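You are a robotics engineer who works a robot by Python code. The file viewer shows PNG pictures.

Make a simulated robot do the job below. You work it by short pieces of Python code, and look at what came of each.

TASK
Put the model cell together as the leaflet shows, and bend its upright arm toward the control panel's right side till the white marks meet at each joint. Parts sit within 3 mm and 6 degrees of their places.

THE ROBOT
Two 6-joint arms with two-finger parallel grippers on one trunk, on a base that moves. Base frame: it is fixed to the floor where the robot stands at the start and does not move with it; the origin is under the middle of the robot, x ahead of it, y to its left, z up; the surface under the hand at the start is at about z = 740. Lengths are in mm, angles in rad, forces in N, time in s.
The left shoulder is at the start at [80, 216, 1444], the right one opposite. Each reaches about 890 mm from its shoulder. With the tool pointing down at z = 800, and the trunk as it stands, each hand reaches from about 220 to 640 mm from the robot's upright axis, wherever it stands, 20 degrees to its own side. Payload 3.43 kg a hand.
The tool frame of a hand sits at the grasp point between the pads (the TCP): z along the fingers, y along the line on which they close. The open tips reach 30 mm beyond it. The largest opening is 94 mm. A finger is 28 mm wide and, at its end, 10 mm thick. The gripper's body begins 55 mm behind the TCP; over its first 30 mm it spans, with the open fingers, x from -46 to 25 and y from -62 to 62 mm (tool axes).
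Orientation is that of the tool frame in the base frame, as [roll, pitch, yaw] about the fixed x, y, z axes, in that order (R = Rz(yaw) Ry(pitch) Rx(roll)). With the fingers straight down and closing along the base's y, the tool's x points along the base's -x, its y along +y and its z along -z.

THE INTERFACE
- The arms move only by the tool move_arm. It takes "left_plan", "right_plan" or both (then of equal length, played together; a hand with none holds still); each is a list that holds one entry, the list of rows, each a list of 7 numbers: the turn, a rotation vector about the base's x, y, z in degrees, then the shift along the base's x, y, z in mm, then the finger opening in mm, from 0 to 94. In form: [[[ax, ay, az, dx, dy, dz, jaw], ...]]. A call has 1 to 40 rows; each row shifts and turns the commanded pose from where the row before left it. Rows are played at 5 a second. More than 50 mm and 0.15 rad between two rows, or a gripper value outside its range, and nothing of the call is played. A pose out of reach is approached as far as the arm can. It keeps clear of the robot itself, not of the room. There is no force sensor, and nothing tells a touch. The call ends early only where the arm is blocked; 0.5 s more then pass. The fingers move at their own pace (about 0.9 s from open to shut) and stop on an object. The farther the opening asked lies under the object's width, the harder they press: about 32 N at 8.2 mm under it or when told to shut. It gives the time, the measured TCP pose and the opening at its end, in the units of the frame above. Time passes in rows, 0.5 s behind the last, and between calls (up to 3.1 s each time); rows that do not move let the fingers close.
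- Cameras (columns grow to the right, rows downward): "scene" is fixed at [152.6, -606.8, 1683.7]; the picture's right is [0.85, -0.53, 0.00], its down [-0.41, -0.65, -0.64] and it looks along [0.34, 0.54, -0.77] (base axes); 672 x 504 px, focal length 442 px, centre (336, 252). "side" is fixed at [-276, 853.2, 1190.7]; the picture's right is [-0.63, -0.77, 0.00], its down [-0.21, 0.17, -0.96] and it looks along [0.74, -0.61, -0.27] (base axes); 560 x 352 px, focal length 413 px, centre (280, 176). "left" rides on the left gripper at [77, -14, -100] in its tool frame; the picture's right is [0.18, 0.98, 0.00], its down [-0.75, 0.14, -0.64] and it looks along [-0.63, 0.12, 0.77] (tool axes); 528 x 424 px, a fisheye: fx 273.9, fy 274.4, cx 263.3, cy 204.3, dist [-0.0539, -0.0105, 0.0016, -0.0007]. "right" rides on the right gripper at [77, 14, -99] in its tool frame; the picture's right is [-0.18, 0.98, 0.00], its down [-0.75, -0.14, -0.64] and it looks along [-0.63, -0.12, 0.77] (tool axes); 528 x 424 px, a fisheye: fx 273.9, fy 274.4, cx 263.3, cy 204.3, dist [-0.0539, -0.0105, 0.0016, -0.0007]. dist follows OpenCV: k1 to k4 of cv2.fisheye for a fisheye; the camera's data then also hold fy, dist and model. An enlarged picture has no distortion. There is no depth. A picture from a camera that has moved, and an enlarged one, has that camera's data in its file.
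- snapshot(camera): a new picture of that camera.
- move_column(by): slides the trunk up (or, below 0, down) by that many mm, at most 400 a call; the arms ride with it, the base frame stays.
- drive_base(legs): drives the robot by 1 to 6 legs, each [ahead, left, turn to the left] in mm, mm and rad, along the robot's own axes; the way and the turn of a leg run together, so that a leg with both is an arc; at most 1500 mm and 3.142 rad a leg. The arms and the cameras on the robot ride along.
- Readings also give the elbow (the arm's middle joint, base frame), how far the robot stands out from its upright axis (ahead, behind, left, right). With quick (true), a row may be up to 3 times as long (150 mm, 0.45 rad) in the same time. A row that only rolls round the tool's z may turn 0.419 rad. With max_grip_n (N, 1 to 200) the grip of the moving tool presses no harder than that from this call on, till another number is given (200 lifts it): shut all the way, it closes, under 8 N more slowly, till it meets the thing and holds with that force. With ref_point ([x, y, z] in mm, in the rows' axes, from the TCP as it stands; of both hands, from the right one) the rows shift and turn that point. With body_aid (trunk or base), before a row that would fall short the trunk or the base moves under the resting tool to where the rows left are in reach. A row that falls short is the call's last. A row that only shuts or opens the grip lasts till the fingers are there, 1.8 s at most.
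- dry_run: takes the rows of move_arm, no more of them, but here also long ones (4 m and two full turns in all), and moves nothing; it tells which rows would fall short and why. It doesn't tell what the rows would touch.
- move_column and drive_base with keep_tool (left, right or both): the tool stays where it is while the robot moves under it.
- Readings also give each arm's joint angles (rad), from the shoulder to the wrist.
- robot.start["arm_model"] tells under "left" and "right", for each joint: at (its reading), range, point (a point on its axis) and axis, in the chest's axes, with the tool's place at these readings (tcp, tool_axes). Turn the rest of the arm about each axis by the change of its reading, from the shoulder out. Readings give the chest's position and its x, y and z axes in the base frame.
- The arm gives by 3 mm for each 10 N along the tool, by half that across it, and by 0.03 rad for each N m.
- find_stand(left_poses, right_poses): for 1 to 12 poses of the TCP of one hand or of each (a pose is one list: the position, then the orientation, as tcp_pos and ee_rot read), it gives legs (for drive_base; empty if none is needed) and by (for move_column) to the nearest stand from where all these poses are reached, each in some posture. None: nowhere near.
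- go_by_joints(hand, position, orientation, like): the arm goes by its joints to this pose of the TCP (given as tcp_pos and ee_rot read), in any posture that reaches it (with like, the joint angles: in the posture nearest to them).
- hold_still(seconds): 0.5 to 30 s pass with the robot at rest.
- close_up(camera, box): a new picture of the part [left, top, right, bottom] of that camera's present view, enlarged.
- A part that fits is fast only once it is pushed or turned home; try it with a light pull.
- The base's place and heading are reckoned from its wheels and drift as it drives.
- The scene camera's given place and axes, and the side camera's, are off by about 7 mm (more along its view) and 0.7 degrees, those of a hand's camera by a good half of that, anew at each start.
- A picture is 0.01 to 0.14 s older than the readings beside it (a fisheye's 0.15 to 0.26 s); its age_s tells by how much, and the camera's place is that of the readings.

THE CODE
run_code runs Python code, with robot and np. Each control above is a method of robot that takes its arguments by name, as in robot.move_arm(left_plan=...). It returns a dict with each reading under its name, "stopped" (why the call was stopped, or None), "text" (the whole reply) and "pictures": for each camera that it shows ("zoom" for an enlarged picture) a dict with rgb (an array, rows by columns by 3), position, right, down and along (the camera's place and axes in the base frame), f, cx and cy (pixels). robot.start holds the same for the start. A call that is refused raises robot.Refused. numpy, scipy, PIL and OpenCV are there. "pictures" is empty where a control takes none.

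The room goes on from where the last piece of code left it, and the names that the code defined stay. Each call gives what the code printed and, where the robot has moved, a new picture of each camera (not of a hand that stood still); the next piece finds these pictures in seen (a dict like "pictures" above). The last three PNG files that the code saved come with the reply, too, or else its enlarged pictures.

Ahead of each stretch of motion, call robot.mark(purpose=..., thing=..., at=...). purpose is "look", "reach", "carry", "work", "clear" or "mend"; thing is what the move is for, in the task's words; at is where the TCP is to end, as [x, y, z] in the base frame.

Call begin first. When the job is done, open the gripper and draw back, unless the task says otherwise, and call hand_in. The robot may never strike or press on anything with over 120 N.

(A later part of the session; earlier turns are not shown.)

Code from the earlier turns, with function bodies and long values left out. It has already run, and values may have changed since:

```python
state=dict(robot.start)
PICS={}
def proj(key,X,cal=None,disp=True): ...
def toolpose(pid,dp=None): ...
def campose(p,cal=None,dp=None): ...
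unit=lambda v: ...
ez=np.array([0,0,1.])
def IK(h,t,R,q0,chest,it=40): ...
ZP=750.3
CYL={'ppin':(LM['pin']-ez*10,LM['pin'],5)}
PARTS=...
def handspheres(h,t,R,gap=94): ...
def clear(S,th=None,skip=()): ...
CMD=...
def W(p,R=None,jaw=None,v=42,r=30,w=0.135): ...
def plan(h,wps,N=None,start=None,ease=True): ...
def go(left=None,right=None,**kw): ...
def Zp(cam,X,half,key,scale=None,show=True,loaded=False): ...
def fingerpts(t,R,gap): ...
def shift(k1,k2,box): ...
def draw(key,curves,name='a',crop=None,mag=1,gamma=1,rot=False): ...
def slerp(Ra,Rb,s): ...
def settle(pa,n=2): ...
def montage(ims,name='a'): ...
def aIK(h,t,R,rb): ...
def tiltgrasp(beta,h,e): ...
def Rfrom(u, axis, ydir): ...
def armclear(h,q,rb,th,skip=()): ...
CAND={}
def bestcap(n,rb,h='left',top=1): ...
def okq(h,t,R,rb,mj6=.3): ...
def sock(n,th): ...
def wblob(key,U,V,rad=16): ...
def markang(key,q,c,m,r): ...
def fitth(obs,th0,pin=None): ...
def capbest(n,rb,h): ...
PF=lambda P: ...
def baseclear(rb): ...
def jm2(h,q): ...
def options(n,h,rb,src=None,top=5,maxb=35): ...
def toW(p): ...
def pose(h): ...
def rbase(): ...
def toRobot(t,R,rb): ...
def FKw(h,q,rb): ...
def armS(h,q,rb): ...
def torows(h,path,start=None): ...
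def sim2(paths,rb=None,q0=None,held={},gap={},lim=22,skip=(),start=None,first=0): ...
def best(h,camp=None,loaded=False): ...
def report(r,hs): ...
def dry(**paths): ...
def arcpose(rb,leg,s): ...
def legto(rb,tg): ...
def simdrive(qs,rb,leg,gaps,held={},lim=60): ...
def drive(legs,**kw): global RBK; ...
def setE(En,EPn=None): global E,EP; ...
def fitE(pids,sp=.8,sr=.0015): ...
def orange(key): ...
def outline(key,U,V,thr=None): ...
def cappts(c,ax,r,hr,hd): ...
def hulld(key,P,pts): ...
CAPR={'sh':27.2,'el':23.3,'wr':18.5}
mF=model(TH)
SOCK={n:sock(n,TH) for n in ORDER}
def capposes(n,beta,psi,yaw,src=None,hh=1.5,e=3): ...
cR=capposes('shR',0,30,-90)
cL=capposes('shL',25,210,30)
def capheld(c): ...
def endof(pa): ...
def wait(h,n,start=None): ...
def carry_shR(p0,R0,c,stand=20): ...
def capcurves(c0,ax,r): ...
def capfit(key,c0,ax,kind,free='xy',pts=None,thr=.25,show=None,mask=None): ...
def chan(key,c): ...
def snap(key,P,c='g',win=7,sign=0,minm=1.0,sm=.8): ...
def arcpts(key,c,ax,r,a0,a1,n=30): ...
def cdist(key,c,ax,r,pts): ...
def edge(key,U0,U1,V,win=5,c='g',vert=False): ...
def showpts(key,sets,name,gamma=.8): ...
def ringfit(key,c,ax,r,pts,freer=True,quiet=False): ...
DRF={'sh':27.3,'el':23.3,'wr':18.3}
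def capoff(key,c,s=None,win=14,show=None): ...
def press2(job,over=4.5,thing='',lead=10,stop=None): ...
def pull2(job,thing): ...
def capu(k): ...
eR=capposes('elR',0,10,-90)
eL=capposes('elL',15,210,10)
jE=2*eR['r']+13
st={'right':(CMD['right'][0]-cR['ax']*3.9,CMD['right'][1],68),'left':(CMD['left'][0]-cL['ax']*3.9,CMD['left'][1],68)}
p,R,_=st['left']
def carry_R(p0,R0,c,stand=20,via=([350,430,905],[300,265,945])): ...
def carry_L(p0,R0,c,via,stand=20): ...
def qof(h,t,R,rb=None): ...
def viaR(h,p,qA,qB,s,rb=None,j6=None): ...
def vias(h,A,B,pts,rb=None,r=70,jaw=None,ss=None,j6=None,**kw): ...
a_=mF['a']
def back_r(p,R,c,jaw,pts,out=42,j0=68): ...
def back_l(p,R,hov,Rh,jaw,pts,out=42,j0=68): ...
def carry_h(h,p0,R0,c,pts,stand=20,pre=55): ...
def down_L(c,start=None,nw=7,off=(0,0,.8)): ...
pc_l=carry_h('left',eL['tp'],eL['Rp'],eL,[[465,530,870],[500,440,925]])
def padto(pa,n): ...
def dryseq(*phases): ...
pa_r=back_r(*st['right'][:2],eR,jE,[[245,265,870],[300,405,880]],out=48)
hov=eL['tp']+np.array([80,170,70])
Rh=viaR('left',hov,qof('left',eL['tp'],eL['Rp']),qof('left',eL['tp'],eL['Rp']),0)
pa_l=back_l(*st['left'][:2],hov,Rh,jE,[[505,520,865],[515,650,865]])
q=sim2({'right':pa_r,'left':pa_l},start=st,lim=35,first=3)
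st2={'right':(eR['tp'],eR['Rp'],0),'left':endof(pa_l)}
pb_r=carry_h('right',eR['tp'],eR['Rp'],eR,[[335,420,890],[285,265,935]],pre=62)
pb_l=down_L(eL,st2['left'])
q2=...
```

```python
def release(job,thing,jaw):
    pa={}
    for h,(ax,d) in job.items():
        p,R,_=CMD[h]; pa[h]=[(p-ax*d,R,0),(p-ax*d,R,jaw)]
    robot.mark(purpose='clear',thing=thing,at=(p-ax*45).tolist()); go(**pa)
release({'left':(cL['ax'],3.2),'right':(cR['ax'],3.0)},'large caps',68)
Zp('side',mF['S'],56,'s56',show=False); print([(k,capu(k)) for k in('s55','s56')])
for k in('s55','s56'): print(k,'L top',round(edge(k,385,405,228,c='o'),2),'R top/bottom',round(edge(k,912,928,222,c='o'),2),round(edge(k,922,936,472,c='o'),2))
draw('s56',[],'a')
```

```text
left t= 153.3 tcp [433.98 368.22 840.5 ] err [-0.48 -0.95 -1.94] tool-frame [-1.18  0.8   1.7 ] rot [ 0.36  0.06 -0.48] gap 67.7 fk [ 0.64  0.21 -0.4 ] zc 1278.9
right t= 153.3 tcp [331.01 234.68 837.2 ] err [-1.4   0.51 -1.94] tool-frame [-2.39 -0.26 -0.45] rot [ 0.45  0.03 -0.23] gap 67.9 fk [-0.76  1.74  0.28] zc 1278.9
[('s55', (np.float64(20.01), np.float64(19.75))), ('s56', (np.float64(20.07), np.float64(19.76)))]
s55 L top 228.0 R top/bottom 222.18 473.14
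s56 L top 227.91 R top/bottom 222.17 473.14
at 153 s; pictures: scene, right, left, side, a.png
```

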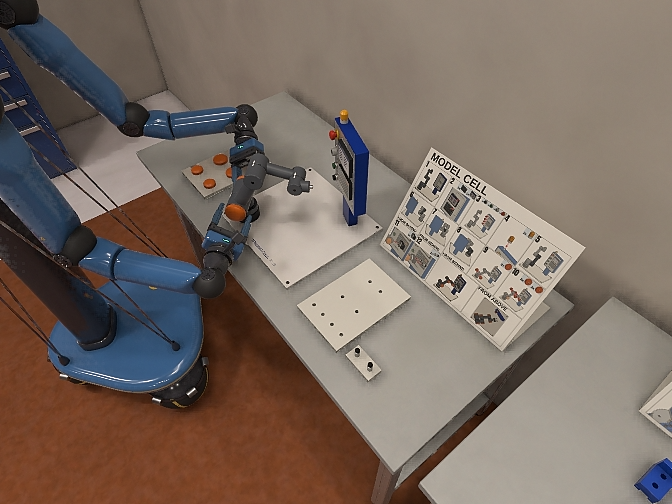

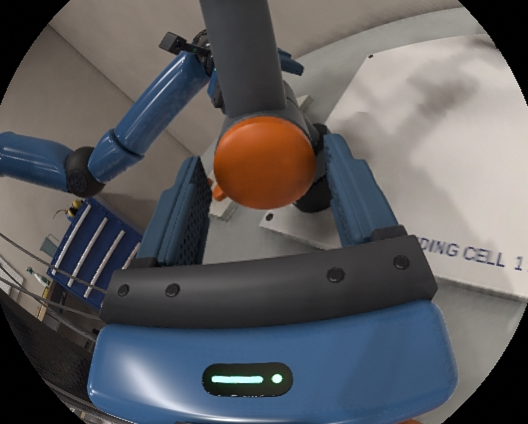

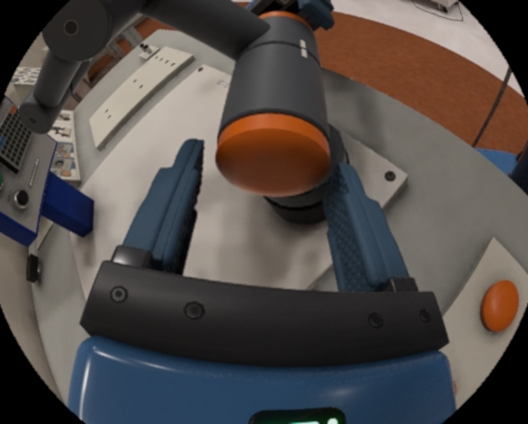

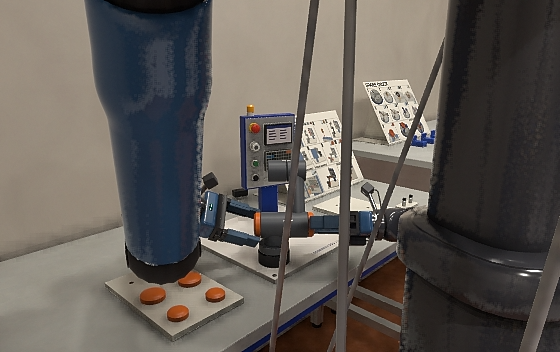

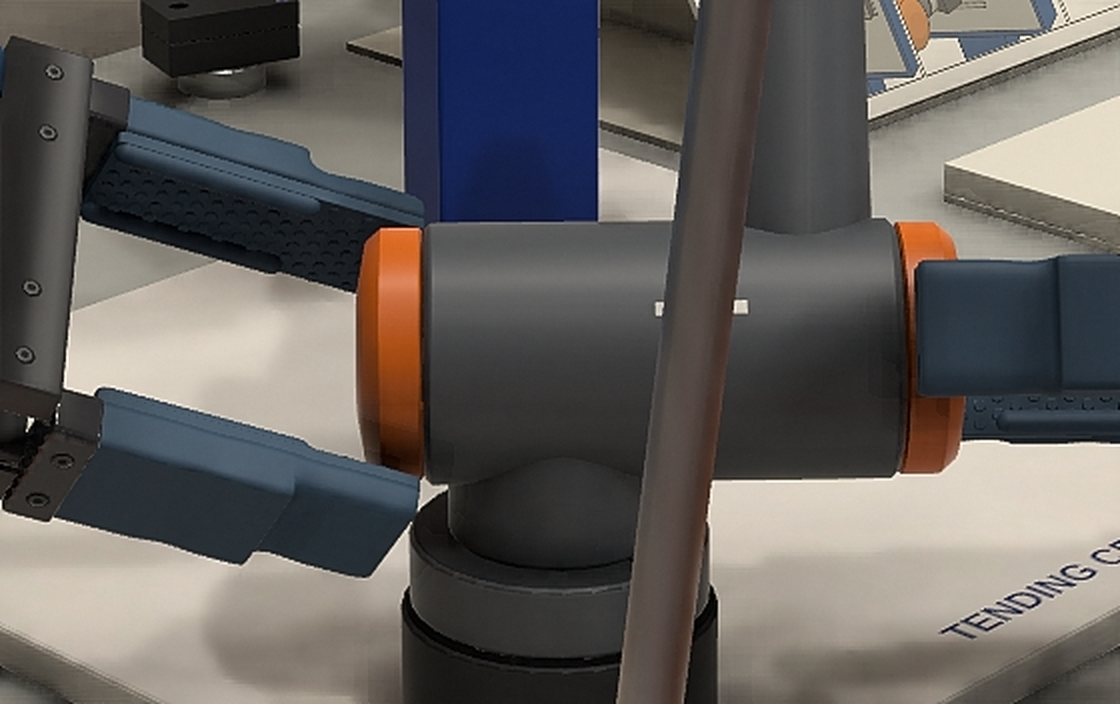

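```python
pa_r=back_r(*CMD['right'][:2],eR,jE,[[243,262,870],[300,405,880]],out=50)
pa_l=back_l(*CMD['left'][:2],hov,Rh,jE,[[505,520,865],[515,650,865]])
sim2({'right':pa_r,'left':pa_l},lim=25,first=3)
robot.mark(purpose='clear',thing='large caps',at=pa_r[2][0].tolist())
robot.mark(purpose='reach',thing='middle cap',at=eR['tp'].tolist())
go(right=settle(pa_r,3),left=pa_l)
def pickcheck(h,c,key,name='a'):
    c0=PARTS[c['src']]+ez*ZP; kind=c['n'][:2]; Zp(h,c0+ez*6,85,key,show=False); t,R=toolpose(PICS[key]['pid'])
    C=c0
    for w in(25,6):
        p1=snap(key,arcpts(key,C,ez,CAPR[kind],-70,70),'o',w,-1); C=ringfit(key,C,ez,CAPR[kind],p1,False,quiet=w>6)
    ringfit(key,c0,ez,CAPR[kind],p1)
    corr=C-(t+R@c['pb']); print('corr',corr,'in tool',R.T@(C-t),'want',c['pb'],'off',t-CMD[h][0],'tips',(fingerpts(t,R,CMD[h][2])[:,2]-ZP).min().round(1))
    draw(key,capcurves(C,ez,CAPR[kind]),name); return corr
corr=pickcheck('right',eR,'r57')
```

```text
right: rows 22 ikerr 0.0 jm 0.11 dq 0.18 |j6| 1.66 q [-0.7   0.5   1.22  0.   -1.72  2.01] | ctray:2(finger) capelR:7(finger) table:13(finger) sh:20(finger)
left: rows 16 ikerr 0.0 jm 0.28 dq 0.13 |j6| 1.67 q [ 0.34  0.08  2.   -0.14 -1.68  0.52] | 
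   arms apart (56, 18)
left t= 158.4 tcp [503.59 766.24 856.2 ] err [-0.46  0.68 -0.59] tool-frame [0.19 0.86 0.48] rot [-0.19  0.3   0.15] gap 60.7 fk [-0.24  1.3  -0.15] zc 1278.9
right t= 158.4 tcp [431.31 511.91 786.2 ] err [-1.28 -1.02  1.31] tool-frame [-1.02 -1.28 -1.31] rot [0.63 0.03 0.03] gap 61.1 fk [-0.94 -0.26  1.46] zc 1278.9
  ring n=29/29 r=23.90 rms=0.32 shift(d,z) 0.01 0.0
  ring n=29/29 r=23.97 rms=0.26 shift(d,z) -0.61 0.0
corr [ 0.13 -0.39 -1.76] in tool [-0.41  0.13 33.26] want [ 0.   0.  31.5] off [-0.81 -0.23  1.06] tips 3.2
at 158 s; pictures: scene, right, left, side, a.png
```

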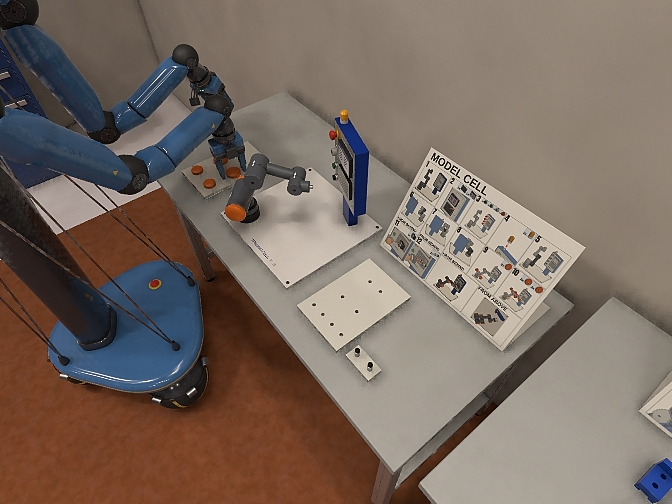

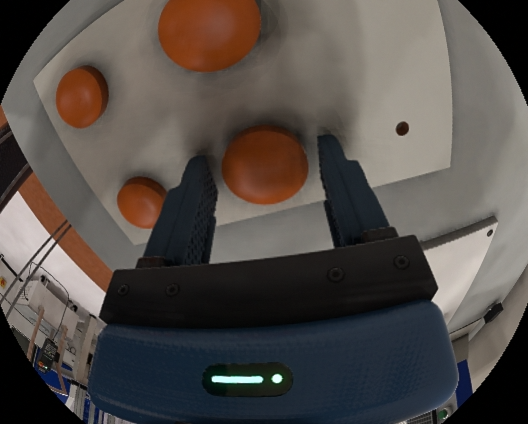

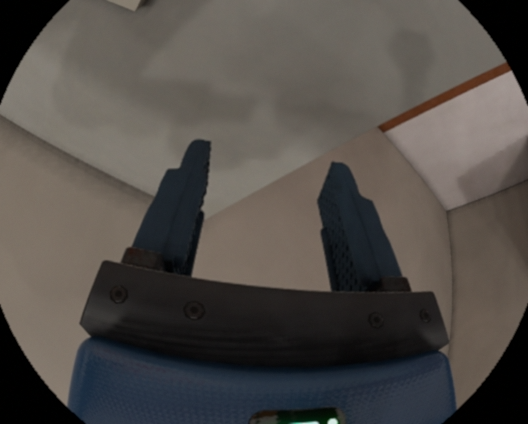

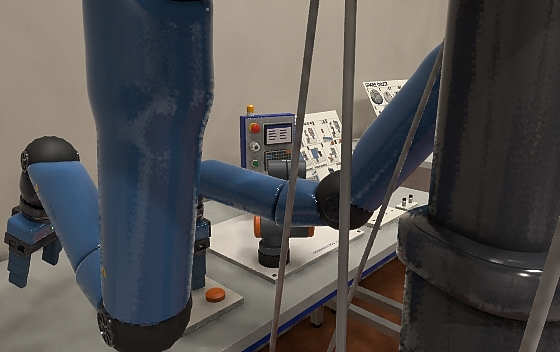

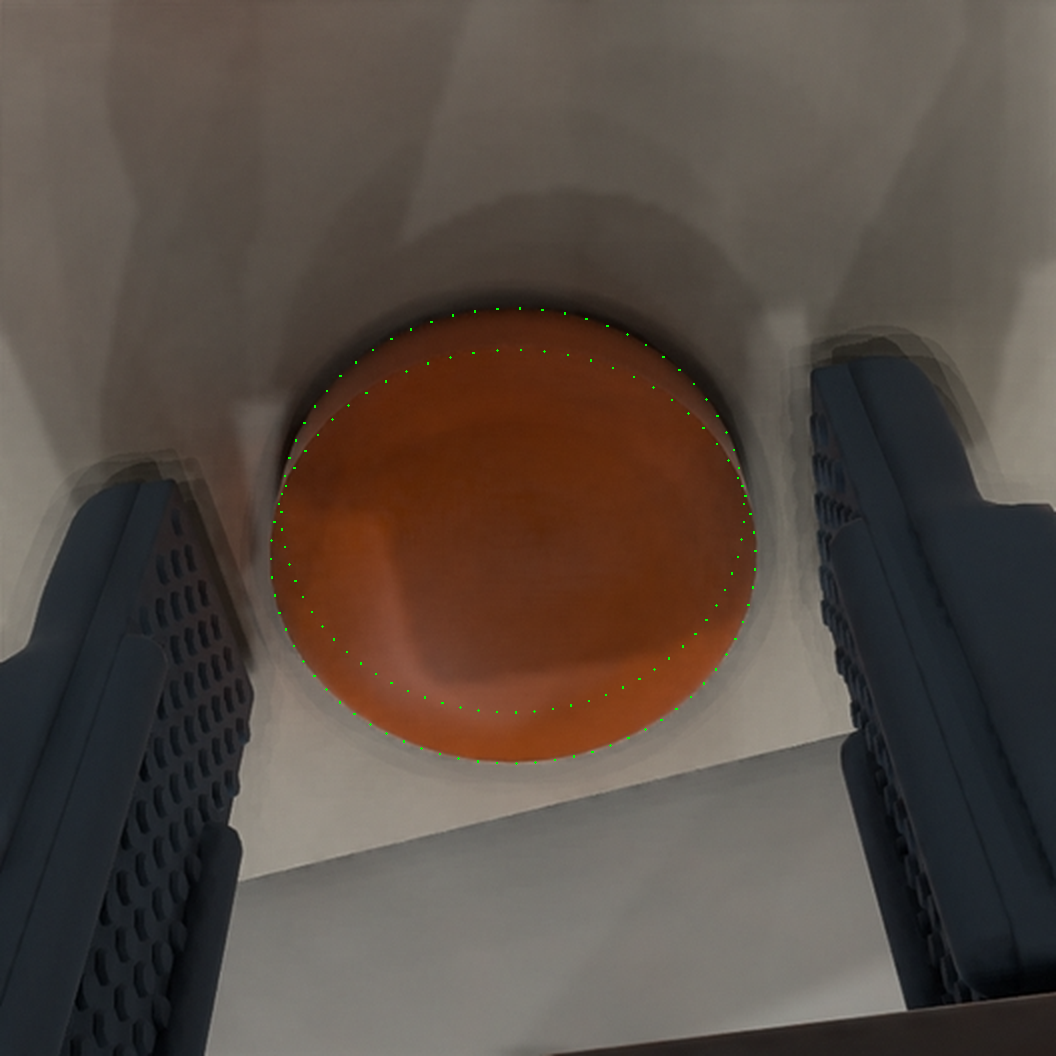

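```python
p,R,j=CMD['right']; p0=p+np.array([.1,-.3,-1.4])
go(right=[(p0,R,j),(p0,R,0)]); assert 42<state['right_finger_gap']<50
CYL.pop('capelR'); eR['pb']=np.array([-.1,0,31.9]); eR['ti']=SOCK['elR']-eR['Ri']@eR['pb']
pb_r=carry_h('right',p0,R,eR,[[335,420,890],[285,265,935]],pre=62); pb_l=down_L(eL,off=(.2,1.2,1.8))
sim2({'right':pb_r,'left':pb_l},held={'right':capheld(eR)},gap={'right':46},first=3,lim=25)
robot.mark(purpose='carry',thing='middle cap',at=eR['ti'].tolist())
go(right=settle(pb_r,1),left=pb_l)
corr=pickcheck('left',eL,'l58')
```

```text
right t= 159.6 tcp [433.61 512.12 784.4 ] err [ 0.92 -0.51  0.91] tool-frame [-0.51  0.92 -0.91] rot [ 0.63 -0.03  0.14] gap 46.2 fk [ 0.31 -0.49  1.24] zc 1278.9
right: rows 19 ikerr 0.1 jm 0.14 dq 0.20 |j6| 1.67 q [ 0.5   0.11  1.65  1.59 -1.67  1.94] | el:12(held) upper:16(held)
left: rows 16 ikerr 0.0 jm 0.21 dq 0.10 |j6| 1.68 q [-0.11 -0.06  1.97 -0.13 -1.69  0.51] | ctray:4(finger) capelL:6(finger) table:15(finger)
   arms apart (56, 1)
left t= 163.8 tcp [425.64 595.39 787.2 ] err [ 1.4  -1.38 -1.39] tool-frame [-0.74 -1.6   1.63] rot [0.23 0.15 0.14] gap 60.7 fk [ 1.28 -0.9  -1.32] zc 1278.9
right t= 163.8 tcp [370.49 178.91 947.9 ] err [ 0.08 -0.02 -0.2 ] tool-frame [-0.19  0.11  0.04] rot [ 0.31 -0.23 -0.12] gap 45.7 fk [-0.22  0.91  1.43] zc 1278.9
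  ring n=30/30 r=23.90 rms=0.50 shift(d,z) 0.0 0.0
  ring n=30/30 r=24.03 rms=0.30 shift(d,z) -0.21 0.0
corr [-1.37  1.09 -0.19] in tool [12.66  1.31 32.12] want [11.49  0.   32.23] off [ 1.61 -1.48 -1.61] tips 1.5
at 164 s; pictures: scene, right, left, side, a.png
```

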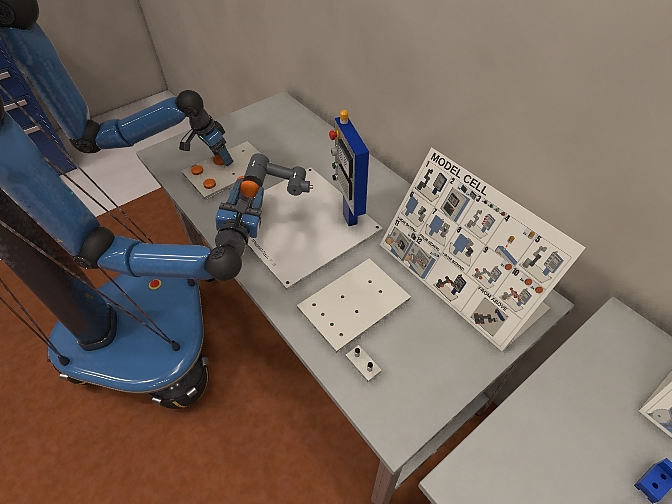

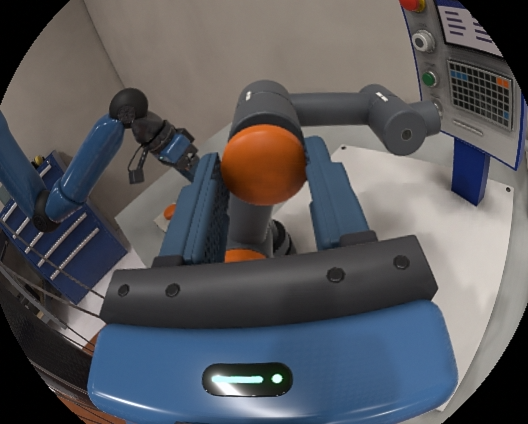

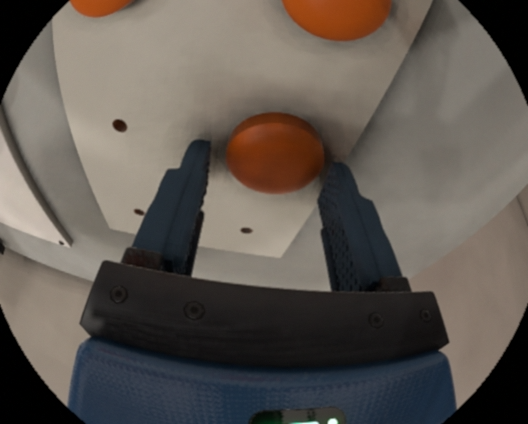

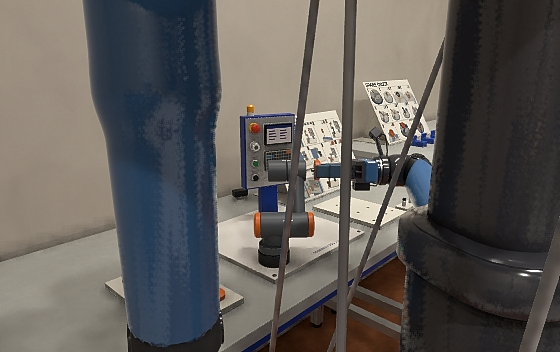

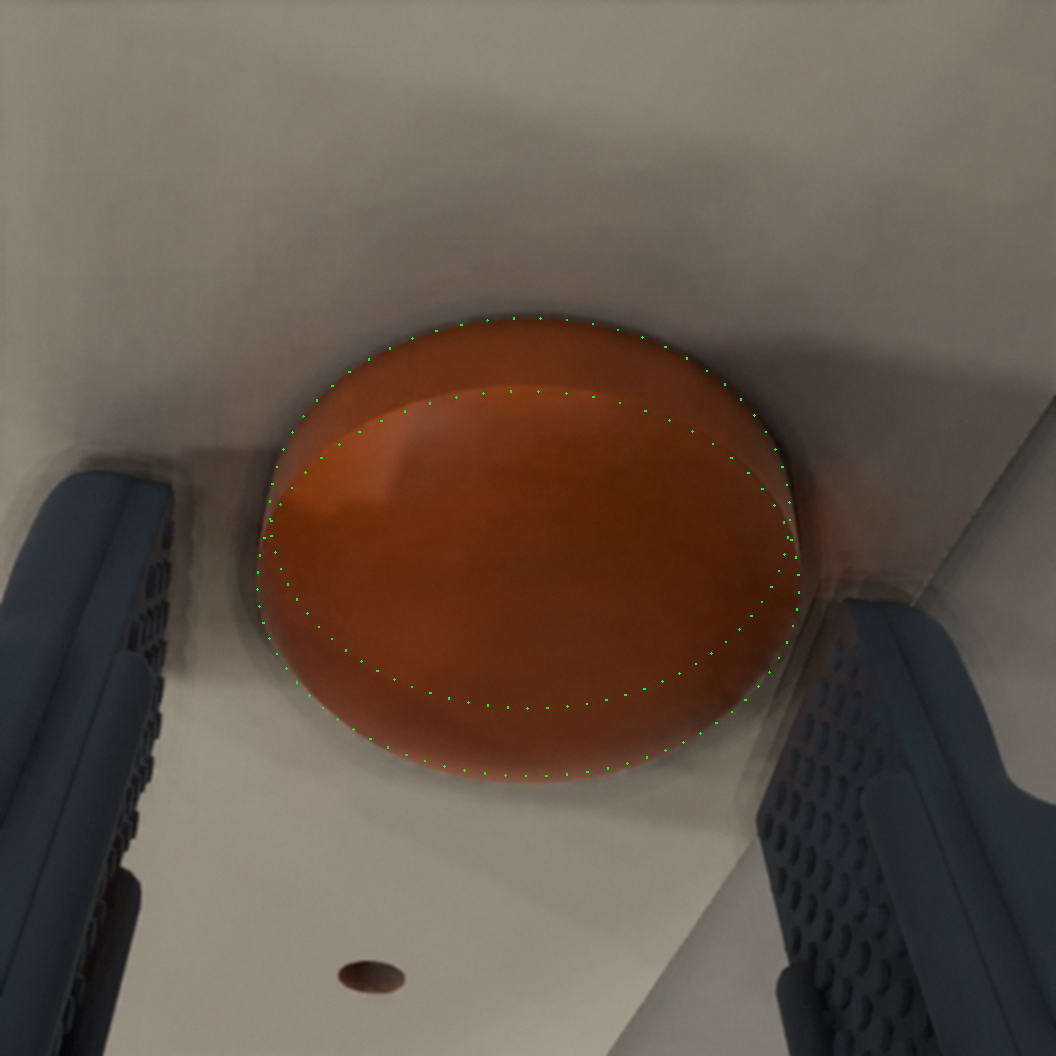

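```python
p,R,j=CMD['left']; p0=p+np.array([-1.3,1.1,0.]); CYL.pop('capelL'); eL['ti']=SOCK['elL']-eL['Ri']@eL['pb']
pc_l=carry_h('left',p0,R,eL,[[465,530,870],[500,440,925]])
sim2({'left':pc_l},held={'left':capheld(eL),'right':capheld(eR)},gap={'left':46,'right':46},first=3,lim=35)
robot.mark(purpose='reach',thing='middle cap',at=p0.tolist())
go(left=[(p0,R,j),(p0,R,0)]); assert 42<state['left_finger_gap']<50
robot.mark(purpose='carry',thing='middle cap',at=eL['ti'].tolist())
go(left=settle(pc_l,4))
def views(cR_,cL_,tag):
    Zp('right',SOCK[cR_['n']]-cR_['ax']*15,75,'r'+tag,show=False); Zp('left',SOCK[cL_['n']]-cL_['ax']*15,75,'l'+tag,show=False); Zp('side',(SOCK[cR_['n']]+SOCK[cL_['n']])/2,47,'s'+tag,show=False); Zp('scene',(SOCK[cR_['n']]+SOCK[cL_['n']])/2,56,'c'+tag,show=False)
views(eR,eL,'59')
DRF.update(el=23.1,wr=18.4)
oL=capoff('l59',eL,show='a'); oR=capoff('r59',eR,show='b')
draw('s59',[(SOCK[c['n']]-c['ax']*s)[None] for c in(eL,eR) for s in(0,8)],'c')
```

```text
left: rows 19 ikerr 0.0 jm 0.17 dq 0.13 |j6| 1.72 q [-0.11  0.61  1.04  1.35 -1.74  1.07] | el:12(held) fore:19(held)
   arms apart (111, 18)
left t= 165.1 tcp [422.14 596.98 786.5 ] err [-0.81 -0.89 -2.09] tool-frame [ 1.46 -0.73  1.77] rot [0.23 0.15 0.14] gap 46.3 fk [ 1.46 -0.77 -0.33] zc 1278.9
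left t= 169.8 tcp [487.   330.29 943.9 ] err [-1.82 -1.03 -1.72] tool-frame [-0.54  1.56  2.14] rot [ 0.01 -0.11 -0.14] gap 46.3 fk [ 0.23 -0.26 -0.18] zc 1278.9
  ring n=30/30 r=23.86 rms=0.39 shift(d,z) 0.08 -0.25
  ring n=30/30 r=23.90 rms=0.44 shift(d,z) 0.09 -0.3
  ring n=25/31 r=23.10 rms=1.01 shift(d,z) -0.17 0.16
  ring n=26/31 r=23.23 rms=1.11 shift(d,z) -0.73 1.09
l59 kin [-18.73  -0.38  -0.88] cap-drum (a,d,z) [-18.73   0.45  -2.47] tool y 0.89 dir [-0.86 -0.5 ]
  ring n=30/30 r=23.99 rms=0.34 shift(d,z) -0.1 0.39
  ring n=30/30 r=23.90 rms=0.44 shift(d,z) -0.07 0.49
  ring n=46/57 r=23.10 rms=1.15 shift(d,z) 0.06 -0.12
  ring n=44/57 r=23.32 rms=0.69 shift(d,z) 0.3 0.28
r59 kin [-19.44  -0.33   0.24] cap-drum (a,d,z) [-19.44  -0.8    0.19] tool y -0.82 dir [ 0.99 -0.17]
at 170 s; pictures: scene, left, side, a.png, b.png, c.png
```

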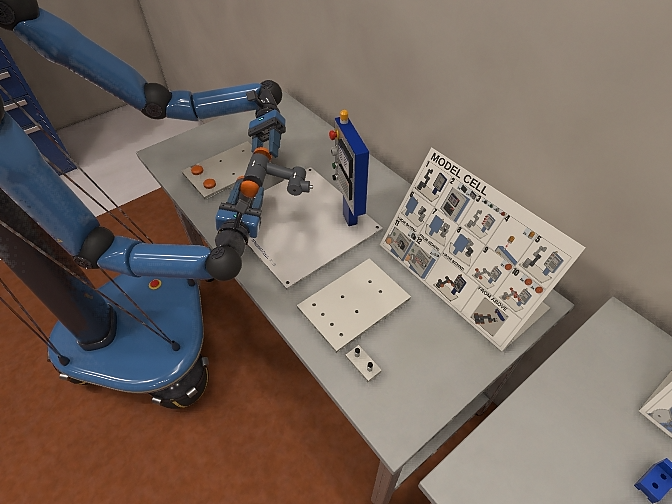

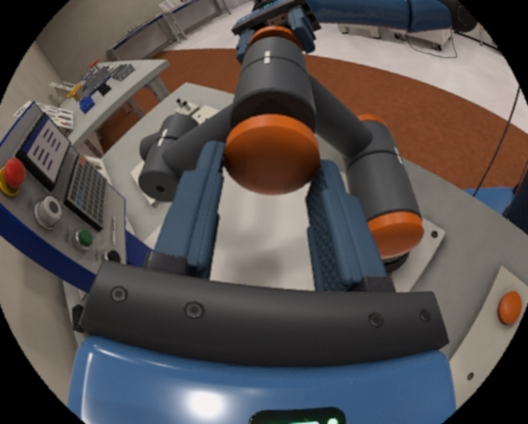

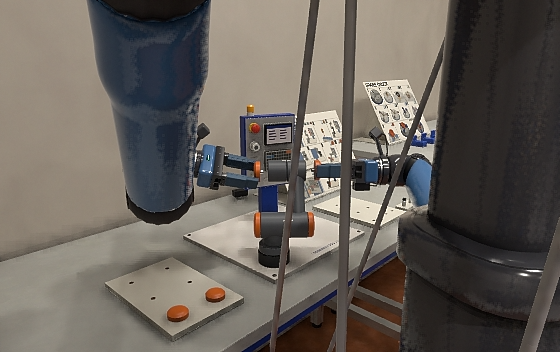

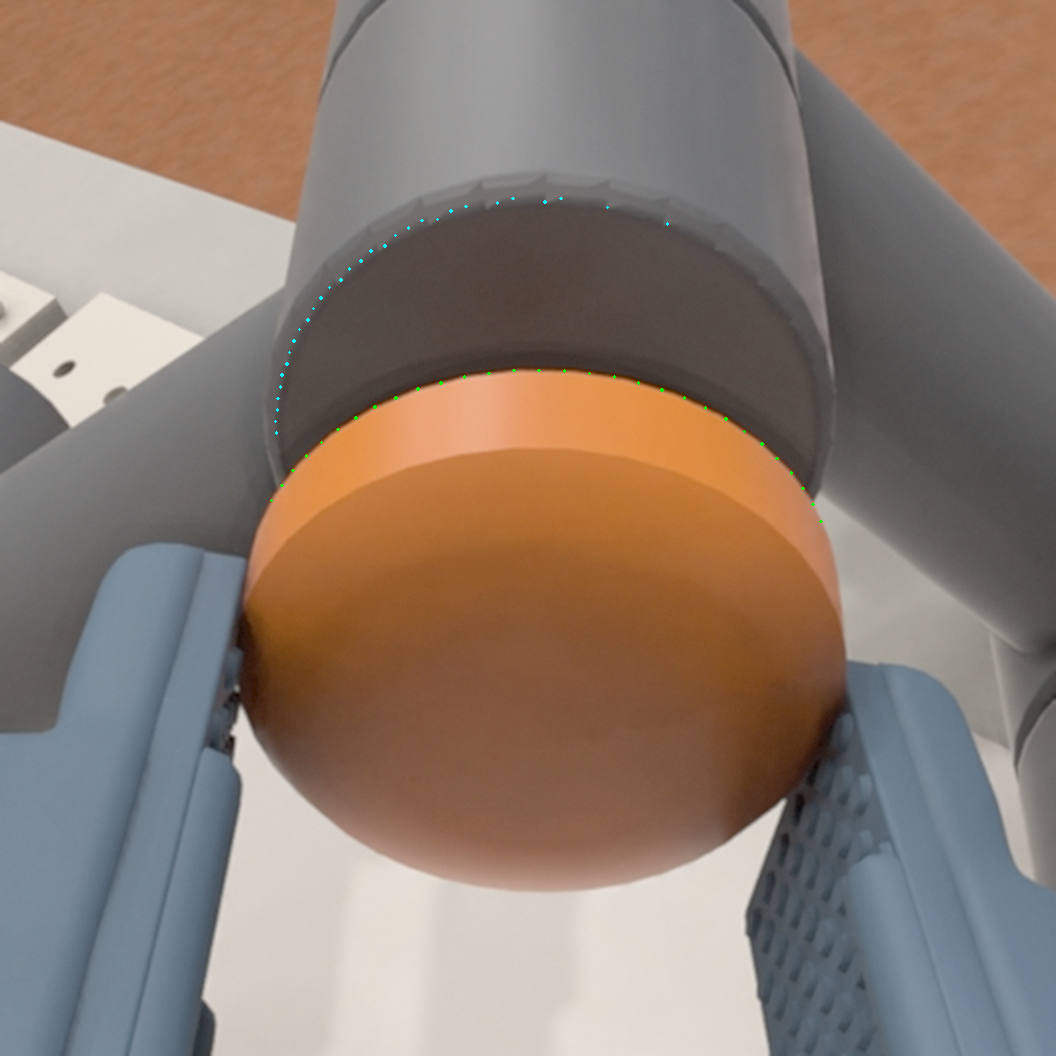

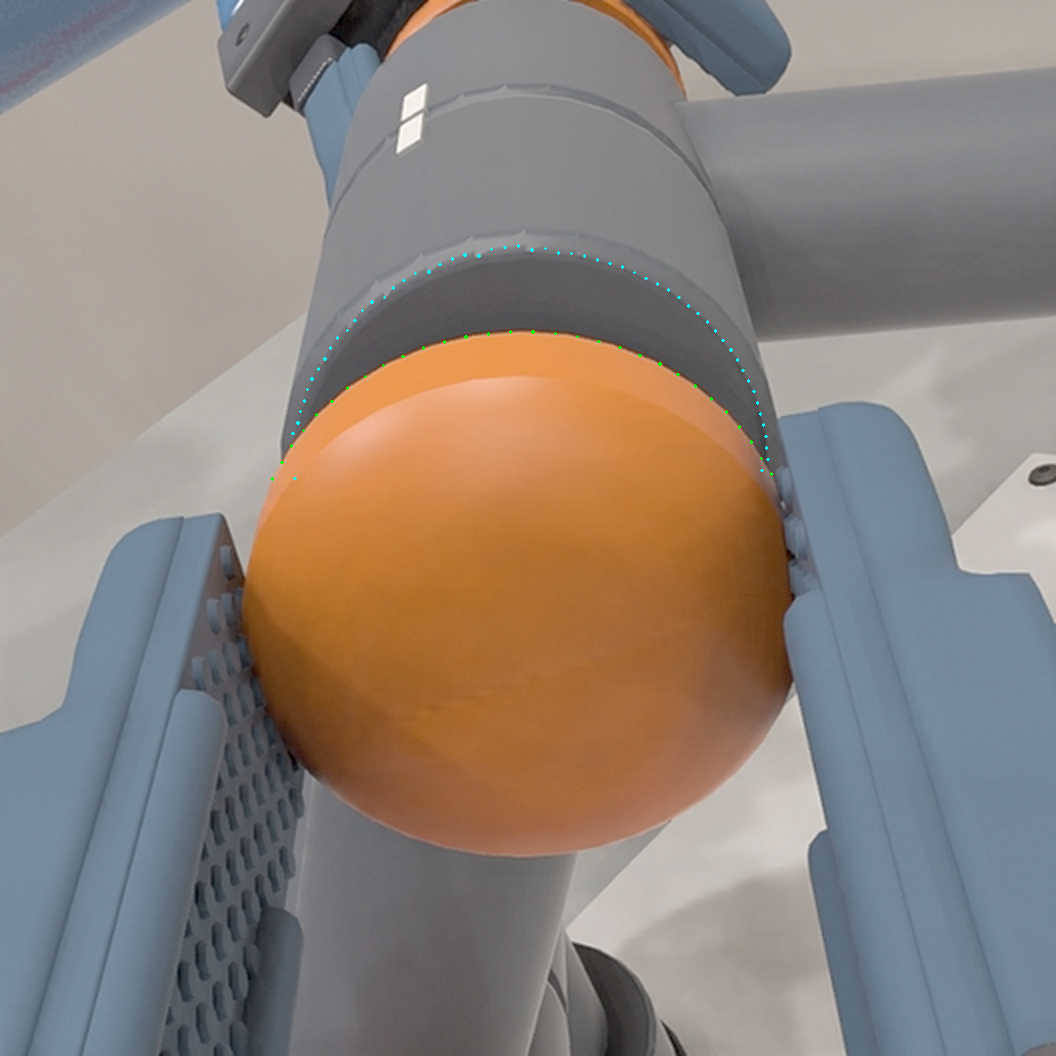

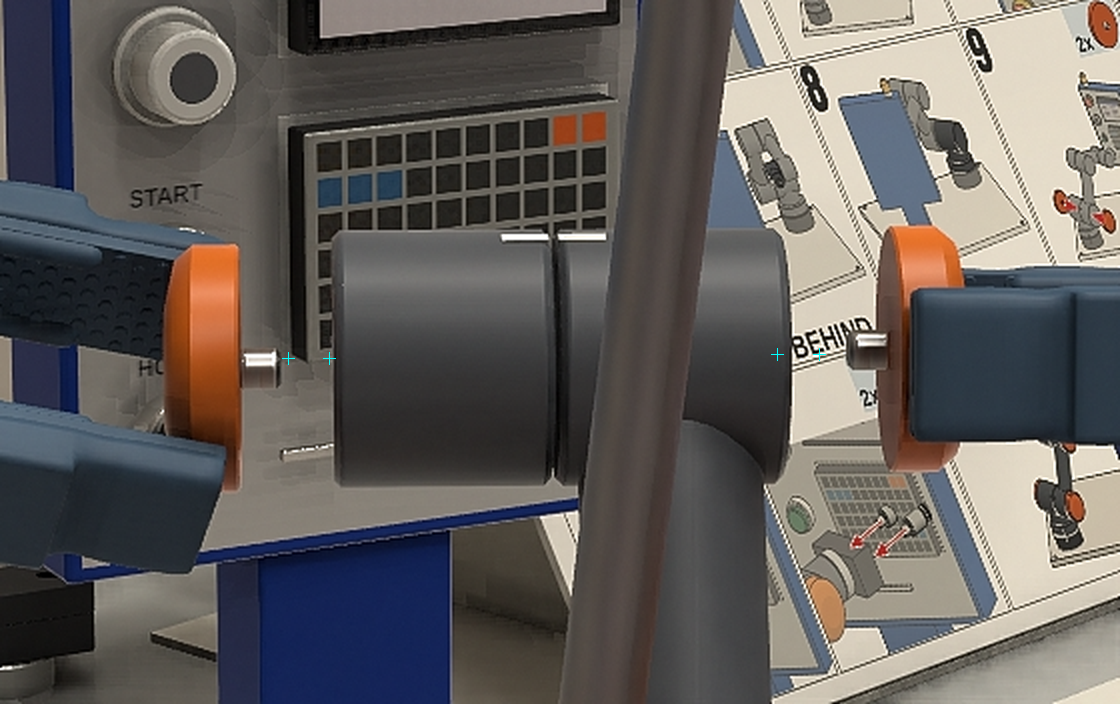

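```python
def capoff(key,c,s=None,win=14,show=None,minm=.07):
    kind=c['n'][:2]; t,R=toolpose(PICS[key]['pid']); C0=t+R@c['pb']; u=R@c['u']; ax=c['ax']; K=SOCK[c['n']]; B=np.c_[ax,mF['d'],ez]
    if s is not None: K=K+ax*((C0-K)@ax+s)
    C=C0
    for w_ in(20,6):
        p1=snap(key,arcpts(key,C,u,CAPR[kind],-62,62),'o',w_,-1); C=ringfit(key,C,u,CAPR[kind],p1,False,quiet=w_>6)
    Kf=K
    for w_ in(win,6,4):
        p2=snap(key,arcpts(key,Kf,ax,DRF[kind],-85,85,60),'g',w_,1,minm,1.2); Kf=ringfit(key,Kf,ax,DRF[kind],p2,False,quiet=True)
    Kr=ringfit(key,K,ax,DRF[kind],p2)
    o=(C-Kf)@B; yd=R[:,1]@B[:,1:]; print(key,'kin',(C0-SOCK[c['n']])@B,'cap-drum (a,d,z)',o,'tool y',round((C-Kr)@R[:,1],2),'dir',yd)
    if show: showpts(key,[p1,p2],show,.6)
    return o[1:],yd,(C-Kr)@R[:,1]
def combine(hc,K,side,wside=.15,ww=.9):
    o,yd,y=hc; d=unit(K-campose(PICS['s59'])[0]); ns=unit(np.array([-d[2],d@mF['d']])); wd=np.array([-yd[1],yd[0]])
    A=np.array([yd/.25,wd/ww,ns/wside]); b=np.array([y/.25,o@wd/ww,side/wside]); x=np.linalg.lstsq(A,b,rcond=None)[0]; print('offset (d,z)',x,'resid',(A@x-b)*[.25,ww,wside]); return x
k='s59'; sc=np.linalg.norm(proj(k,SOCK['elL']+a_)-proj(k,SOCK['elL'])); print('scale',sc)
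eL_=[edge(k,348,365,231),edge(k,348,365,486),edge(k,200,232,244,c='o'),edge(k,226,236,490,c='o')]; eR_=[edge(k,745,768,228),edge(k,766,775,484),edge(k,900,925,226,c='o'),edge(k,905,935,472,c='o')]; print(np.round(eL_,1),np.round(eR_,1))
ax_=proj(k,[SOCK['elL']-a_*4,SOCK['elL']+a_*22,SOCK['elR']+a_*4,SOCK['elR']-a_*25]); print(ax_)
sL=-((eL_[2]+eL_[3])/2-(eL_[0]+eL_[1])/2-(ax_[1,1]-ax_[0,1]))/sc; sR=-((eR_[2]+eR_[3])/2-(eR_[0]+eR_[1])/2-(ax_[3,1]-ax_[2,1]))/sc; print(sL,sR)
print('L face',edge(k,380,430,334,vert=True),'L base',edge(k,290,330,241,c='o',vert=True),'L tip',edge(k,360,378,282,vert=True),'R face',edge(k,290,320,790,vert=True),'R tip',edge(k,342,360,846,vert=True))
oL=combine(capoff('l59',eL,18.3,show='a'),SOCK['elL'],sL); oR=combine(capoff('r59',eR,21.2),SOCK['elR'],sR)
montage([draw(k,[],None,crop=(150,210,370,510),mag=3),draw(k,[],None,crop=(750,210,970,510),mag=3)],'b')
```

```text
scale 5.16691503563129
[229.9 487.  245.2 492.4] [228.9 483.7 226.  471.9]
[[350.58 358.04]
 [216.17 359.18]
 [757.43 354.59]
 [906.27 353.32]]
-1.7712764924875806 1.184896928742292
L face 333.8911779734841 L base 239.57588803984652 L tip 278.7243229177796 R face 790.6000569658878 R tip 846.196128554907
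  ring n=30/30 r=23.90 rms=0.44 shift(d,z) 0.0 0.0
  ring n=17/24 r=23.10 rms=0.83 shift(d,z) 0.28 -0.37
l59 kin [-18.73  -0.38  -0.88] cap-drum (a,d,z) [-18.3   -0.57  -0.82] tool y 0.94 dir [-0.86 -0.5 ]
offset (d,z) [-0.16 -1.75] resid [0.08 1.01 0.04]
  ring n=30/30 r=23.90 rms=0.31 shift(d,z) 0.01 0.0
  ring n=39/49 r=23.55 rms=0.66 shift(d,z) 0.01 -0.53
r59 kin [-19.44  -0.33   0.24] cap-drum (a,d,z) [-21.2   -0.51   0.54] tool y -0.62 dir [ 0.99 -0.17]
offset (d,z) [-0.4   1.31] resid [ 0.    0.77 -0.02]
at 170 s; pictures: a.png, b.png
```

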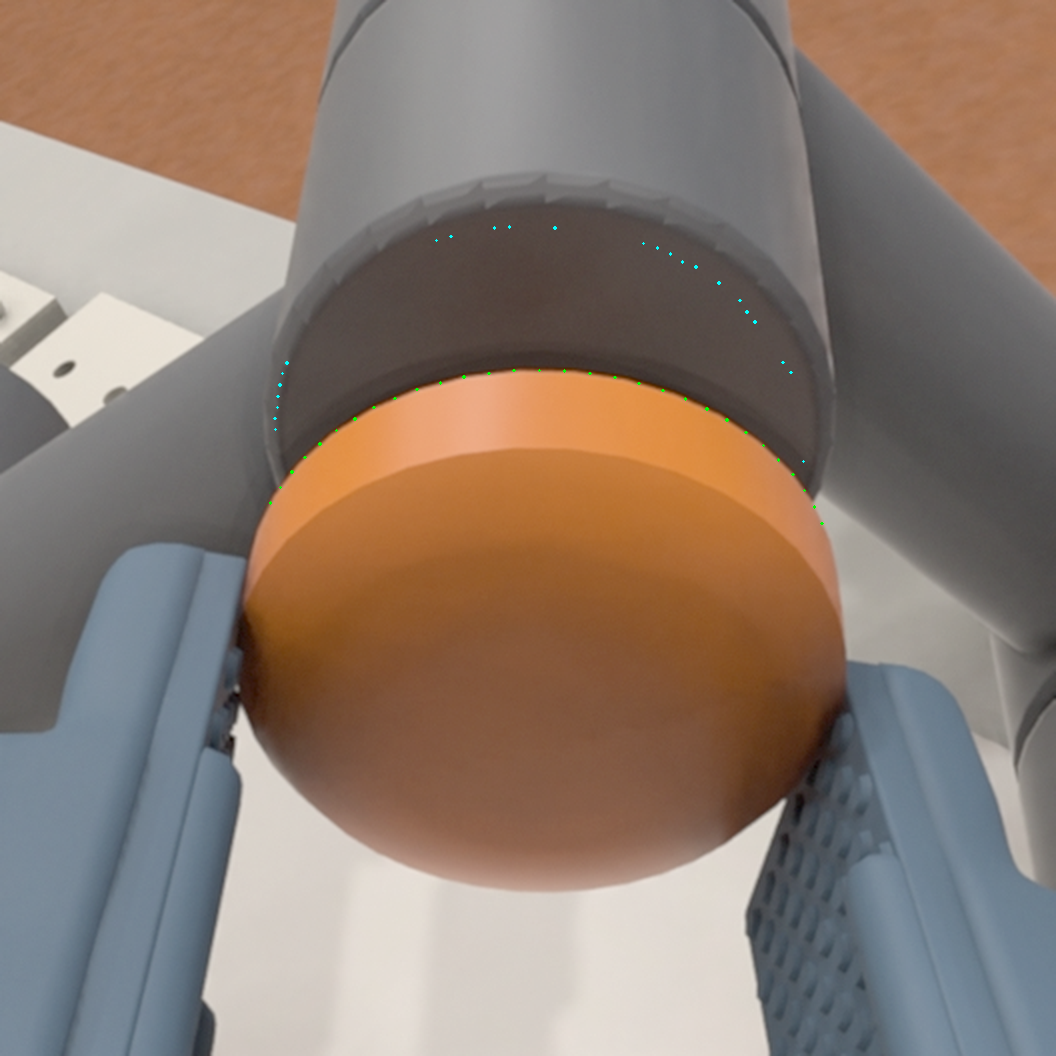

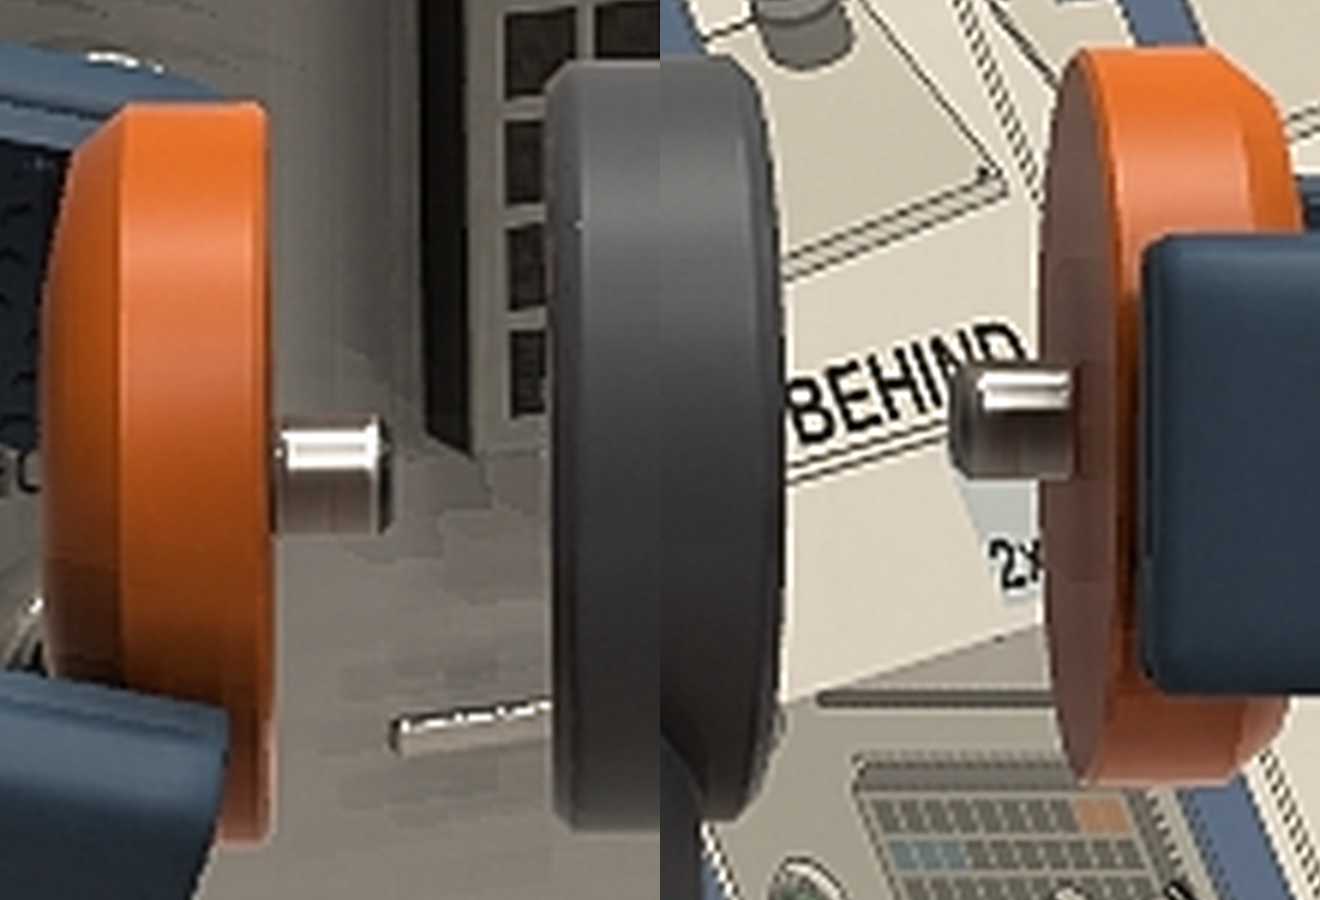

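```python
def capoff(key,c,s=None,seed=None,show=None,minm=.12):
    kind=c['n'][:2]; t,R=toolpose(PICS[key]['pid']); C0=t+R@c['pb']; u=R@c['u']; ax=c['ax']; K=SOCK[c['n']]; B=np.c_[ax,mF['d'],ez]
    if s is not None: K=K+ax*((C0-K)@ax+s)
    C=C0
    for w_ in(20,6):
        p1=snap(key,arcpts(key,C,u,CAPR[kind],-62,62),'o',w_,-1); C=ringfit(key,C,u,CAPR[kind],p1,False,quiet=w_>6)
    Kf=K if seed is None else ringfit(key,K,ax,DRF[kind],np.array(seed,float),False)
    for w_ in((14,6,4) if seed is None else (6,4)):
        p2=snap(key,arcpts(key,Kf,ax,DRF[kind],-85,85,60),'g',w_,1,minm,1.0); Kf=ringfit(key,Kf,ax,DRF[kind],p2,False,quiet=True)
    Kr=ringfit(key,K,ax,DRF[kind],p2)
    o=(C-Kf)@B; yd=R[:,1]@B[:,1:]; print(key,'kin',(C0-SOCK[c['n']])@B,'cap-drum (a,d,z)',o,'tool y',round((C-Kr)@R[:,1],2),'dir',yd)
    if show: showpts(key,[p1,p2],show,.6)
    return o[1:],yd,(C-Kr)@R[:,1]
DRF['el']=23.4
oL=combine(capoff('l59',eL,18.3,seed=[(277,420),(290,345),(330,287),(410,227),(480,204),(545,199),(610,206),(668,224),(735,258),(790,320),(815,370),(821,410)],show='a'),SOCK['elL'],-1.6)
oR=combine(capoff('r59',eR,21.2),SOCK['elR'],1.05)
```

```text
ring n=30/30 r=23.90 rms=0.44 shift(d,z) 0.0 0.0
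  ring n=10/12 r=23.40 rms=1.17 shift(d,z) -1.07 1.3
  ring n=51/53 r=23.43 rms=0.72 shift(d,z) -1.09 1.22
l59 kin [-18.73  -0.38  -0.88] cap-drum (a,d,z) [-18.3    0.81  -2.44] tool y 0.55 dir [-0.86 -0.5 ]
offset (d,z) [ 0.47 -1.81] resid [-0.06 -0.72 -0.03]
  ring n=30/30 r=23.90 rms=0.31 shift(d,z) 0.01 0.0
  ring n=46/51 r=23.59 rms=0.78 shift(d,z) -0.0 -0.59
r59 kin [-19.44  -0.33   0.24] cap-drum (a,d,z) [-21.2   -0.52   1.13] tool y -0.61 dir [ 0.99 -0.17]
offset (d,z) [-0.41  1.19] resid [ 0.    0.08 -0.  ]
at 170 s; pictures: a.png
```

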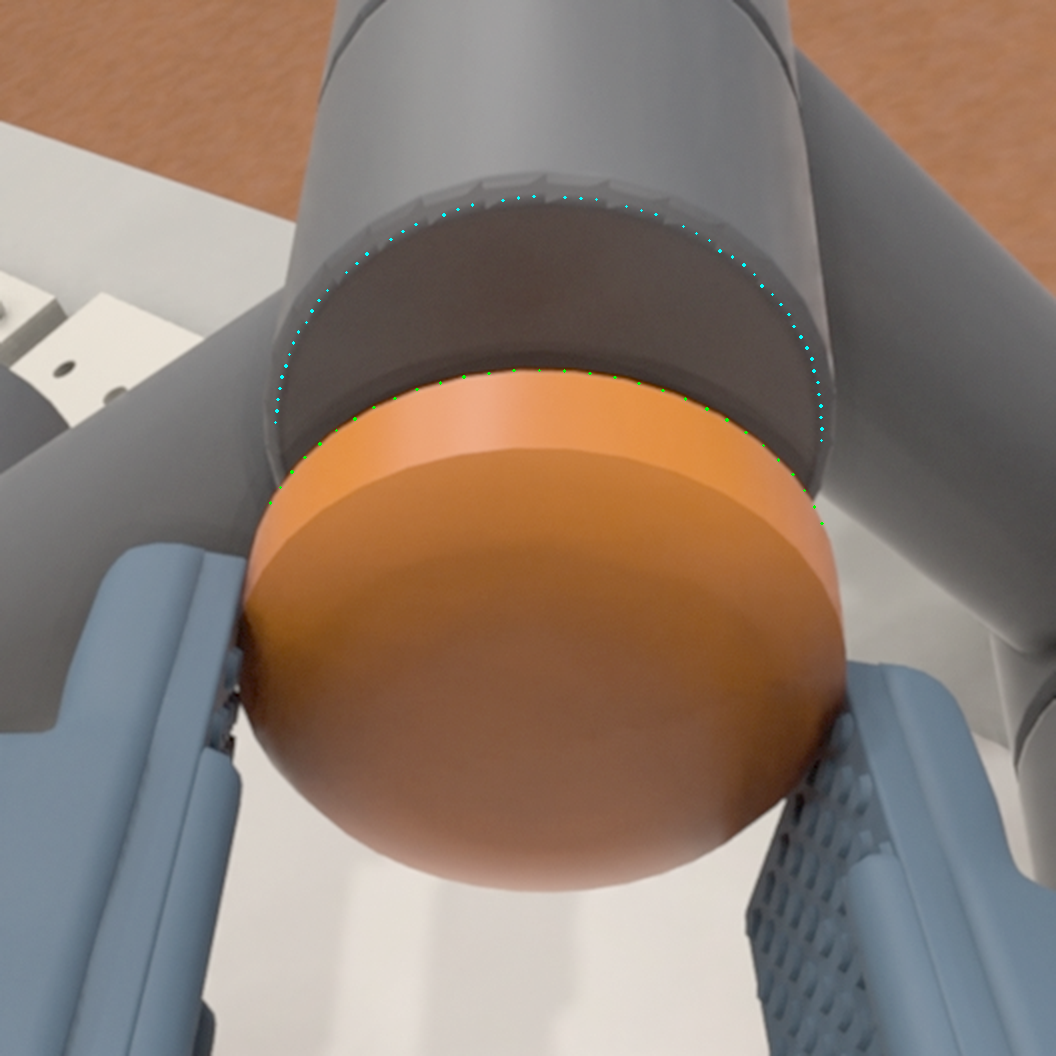

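```python
res=press2({'left':(eL,(.5,-1.85),18.3),'right':(eR,(-.42,1.15),21.2)},over=4.0,thing='middle caps')
Zp('side',(SOCK['elR']+SOCK['elL'])/2,47,'s60',show=False); k='s60'
print('drum',shift('s59','s60',(345,225,560,495)))
print('L dome',edge('s59',365,385,164,c='o',vert=True),edge(k,365,385,257,c='o',vert=True),'L base',edge(k,290,330,332,c='o',vert=True),'R top end',edge('s59',245,265,953,c='o',vert=True),edge(k,245,265,846,c='o',vert=True))
montage([draw(k,[],None,crop=(200,210,420,510),mag=3),draw(k,[],None,crop=(700,210,920,510),mag=3)],'a')
```

```text
left t= 171.3 tcp [476.74 318.25 946.3 ] err [ 1.88  4.34 -1.17] tool-frame [-1.61  1.58 -4.32] rot [ 0.01 -0.11 -0.14] gap 46.3 fk [ 2.14  2.91 -1.03] zc 1278.9
right t= 171.3 tcp [382.04 195.35 947.5 ] err [-4.02 -3.33  0.55] tool-frame [ 0.34 -1.24 -5.09] rot [ 0.31 -0.08  0.06] gap 45.7 fk [-2.9  -2.87  0.73] zc 1278.9
left travel-dist -2.5
right travel-dist -1.0
drum [ 0.23 -0.  ]
L dome 164.5250032341262 256.18933752542523 L base 331.54030802027154 R top end 957.1532367185872 849.591941888296
at 171 s; pictures: scene, right, left, side, a.png
```

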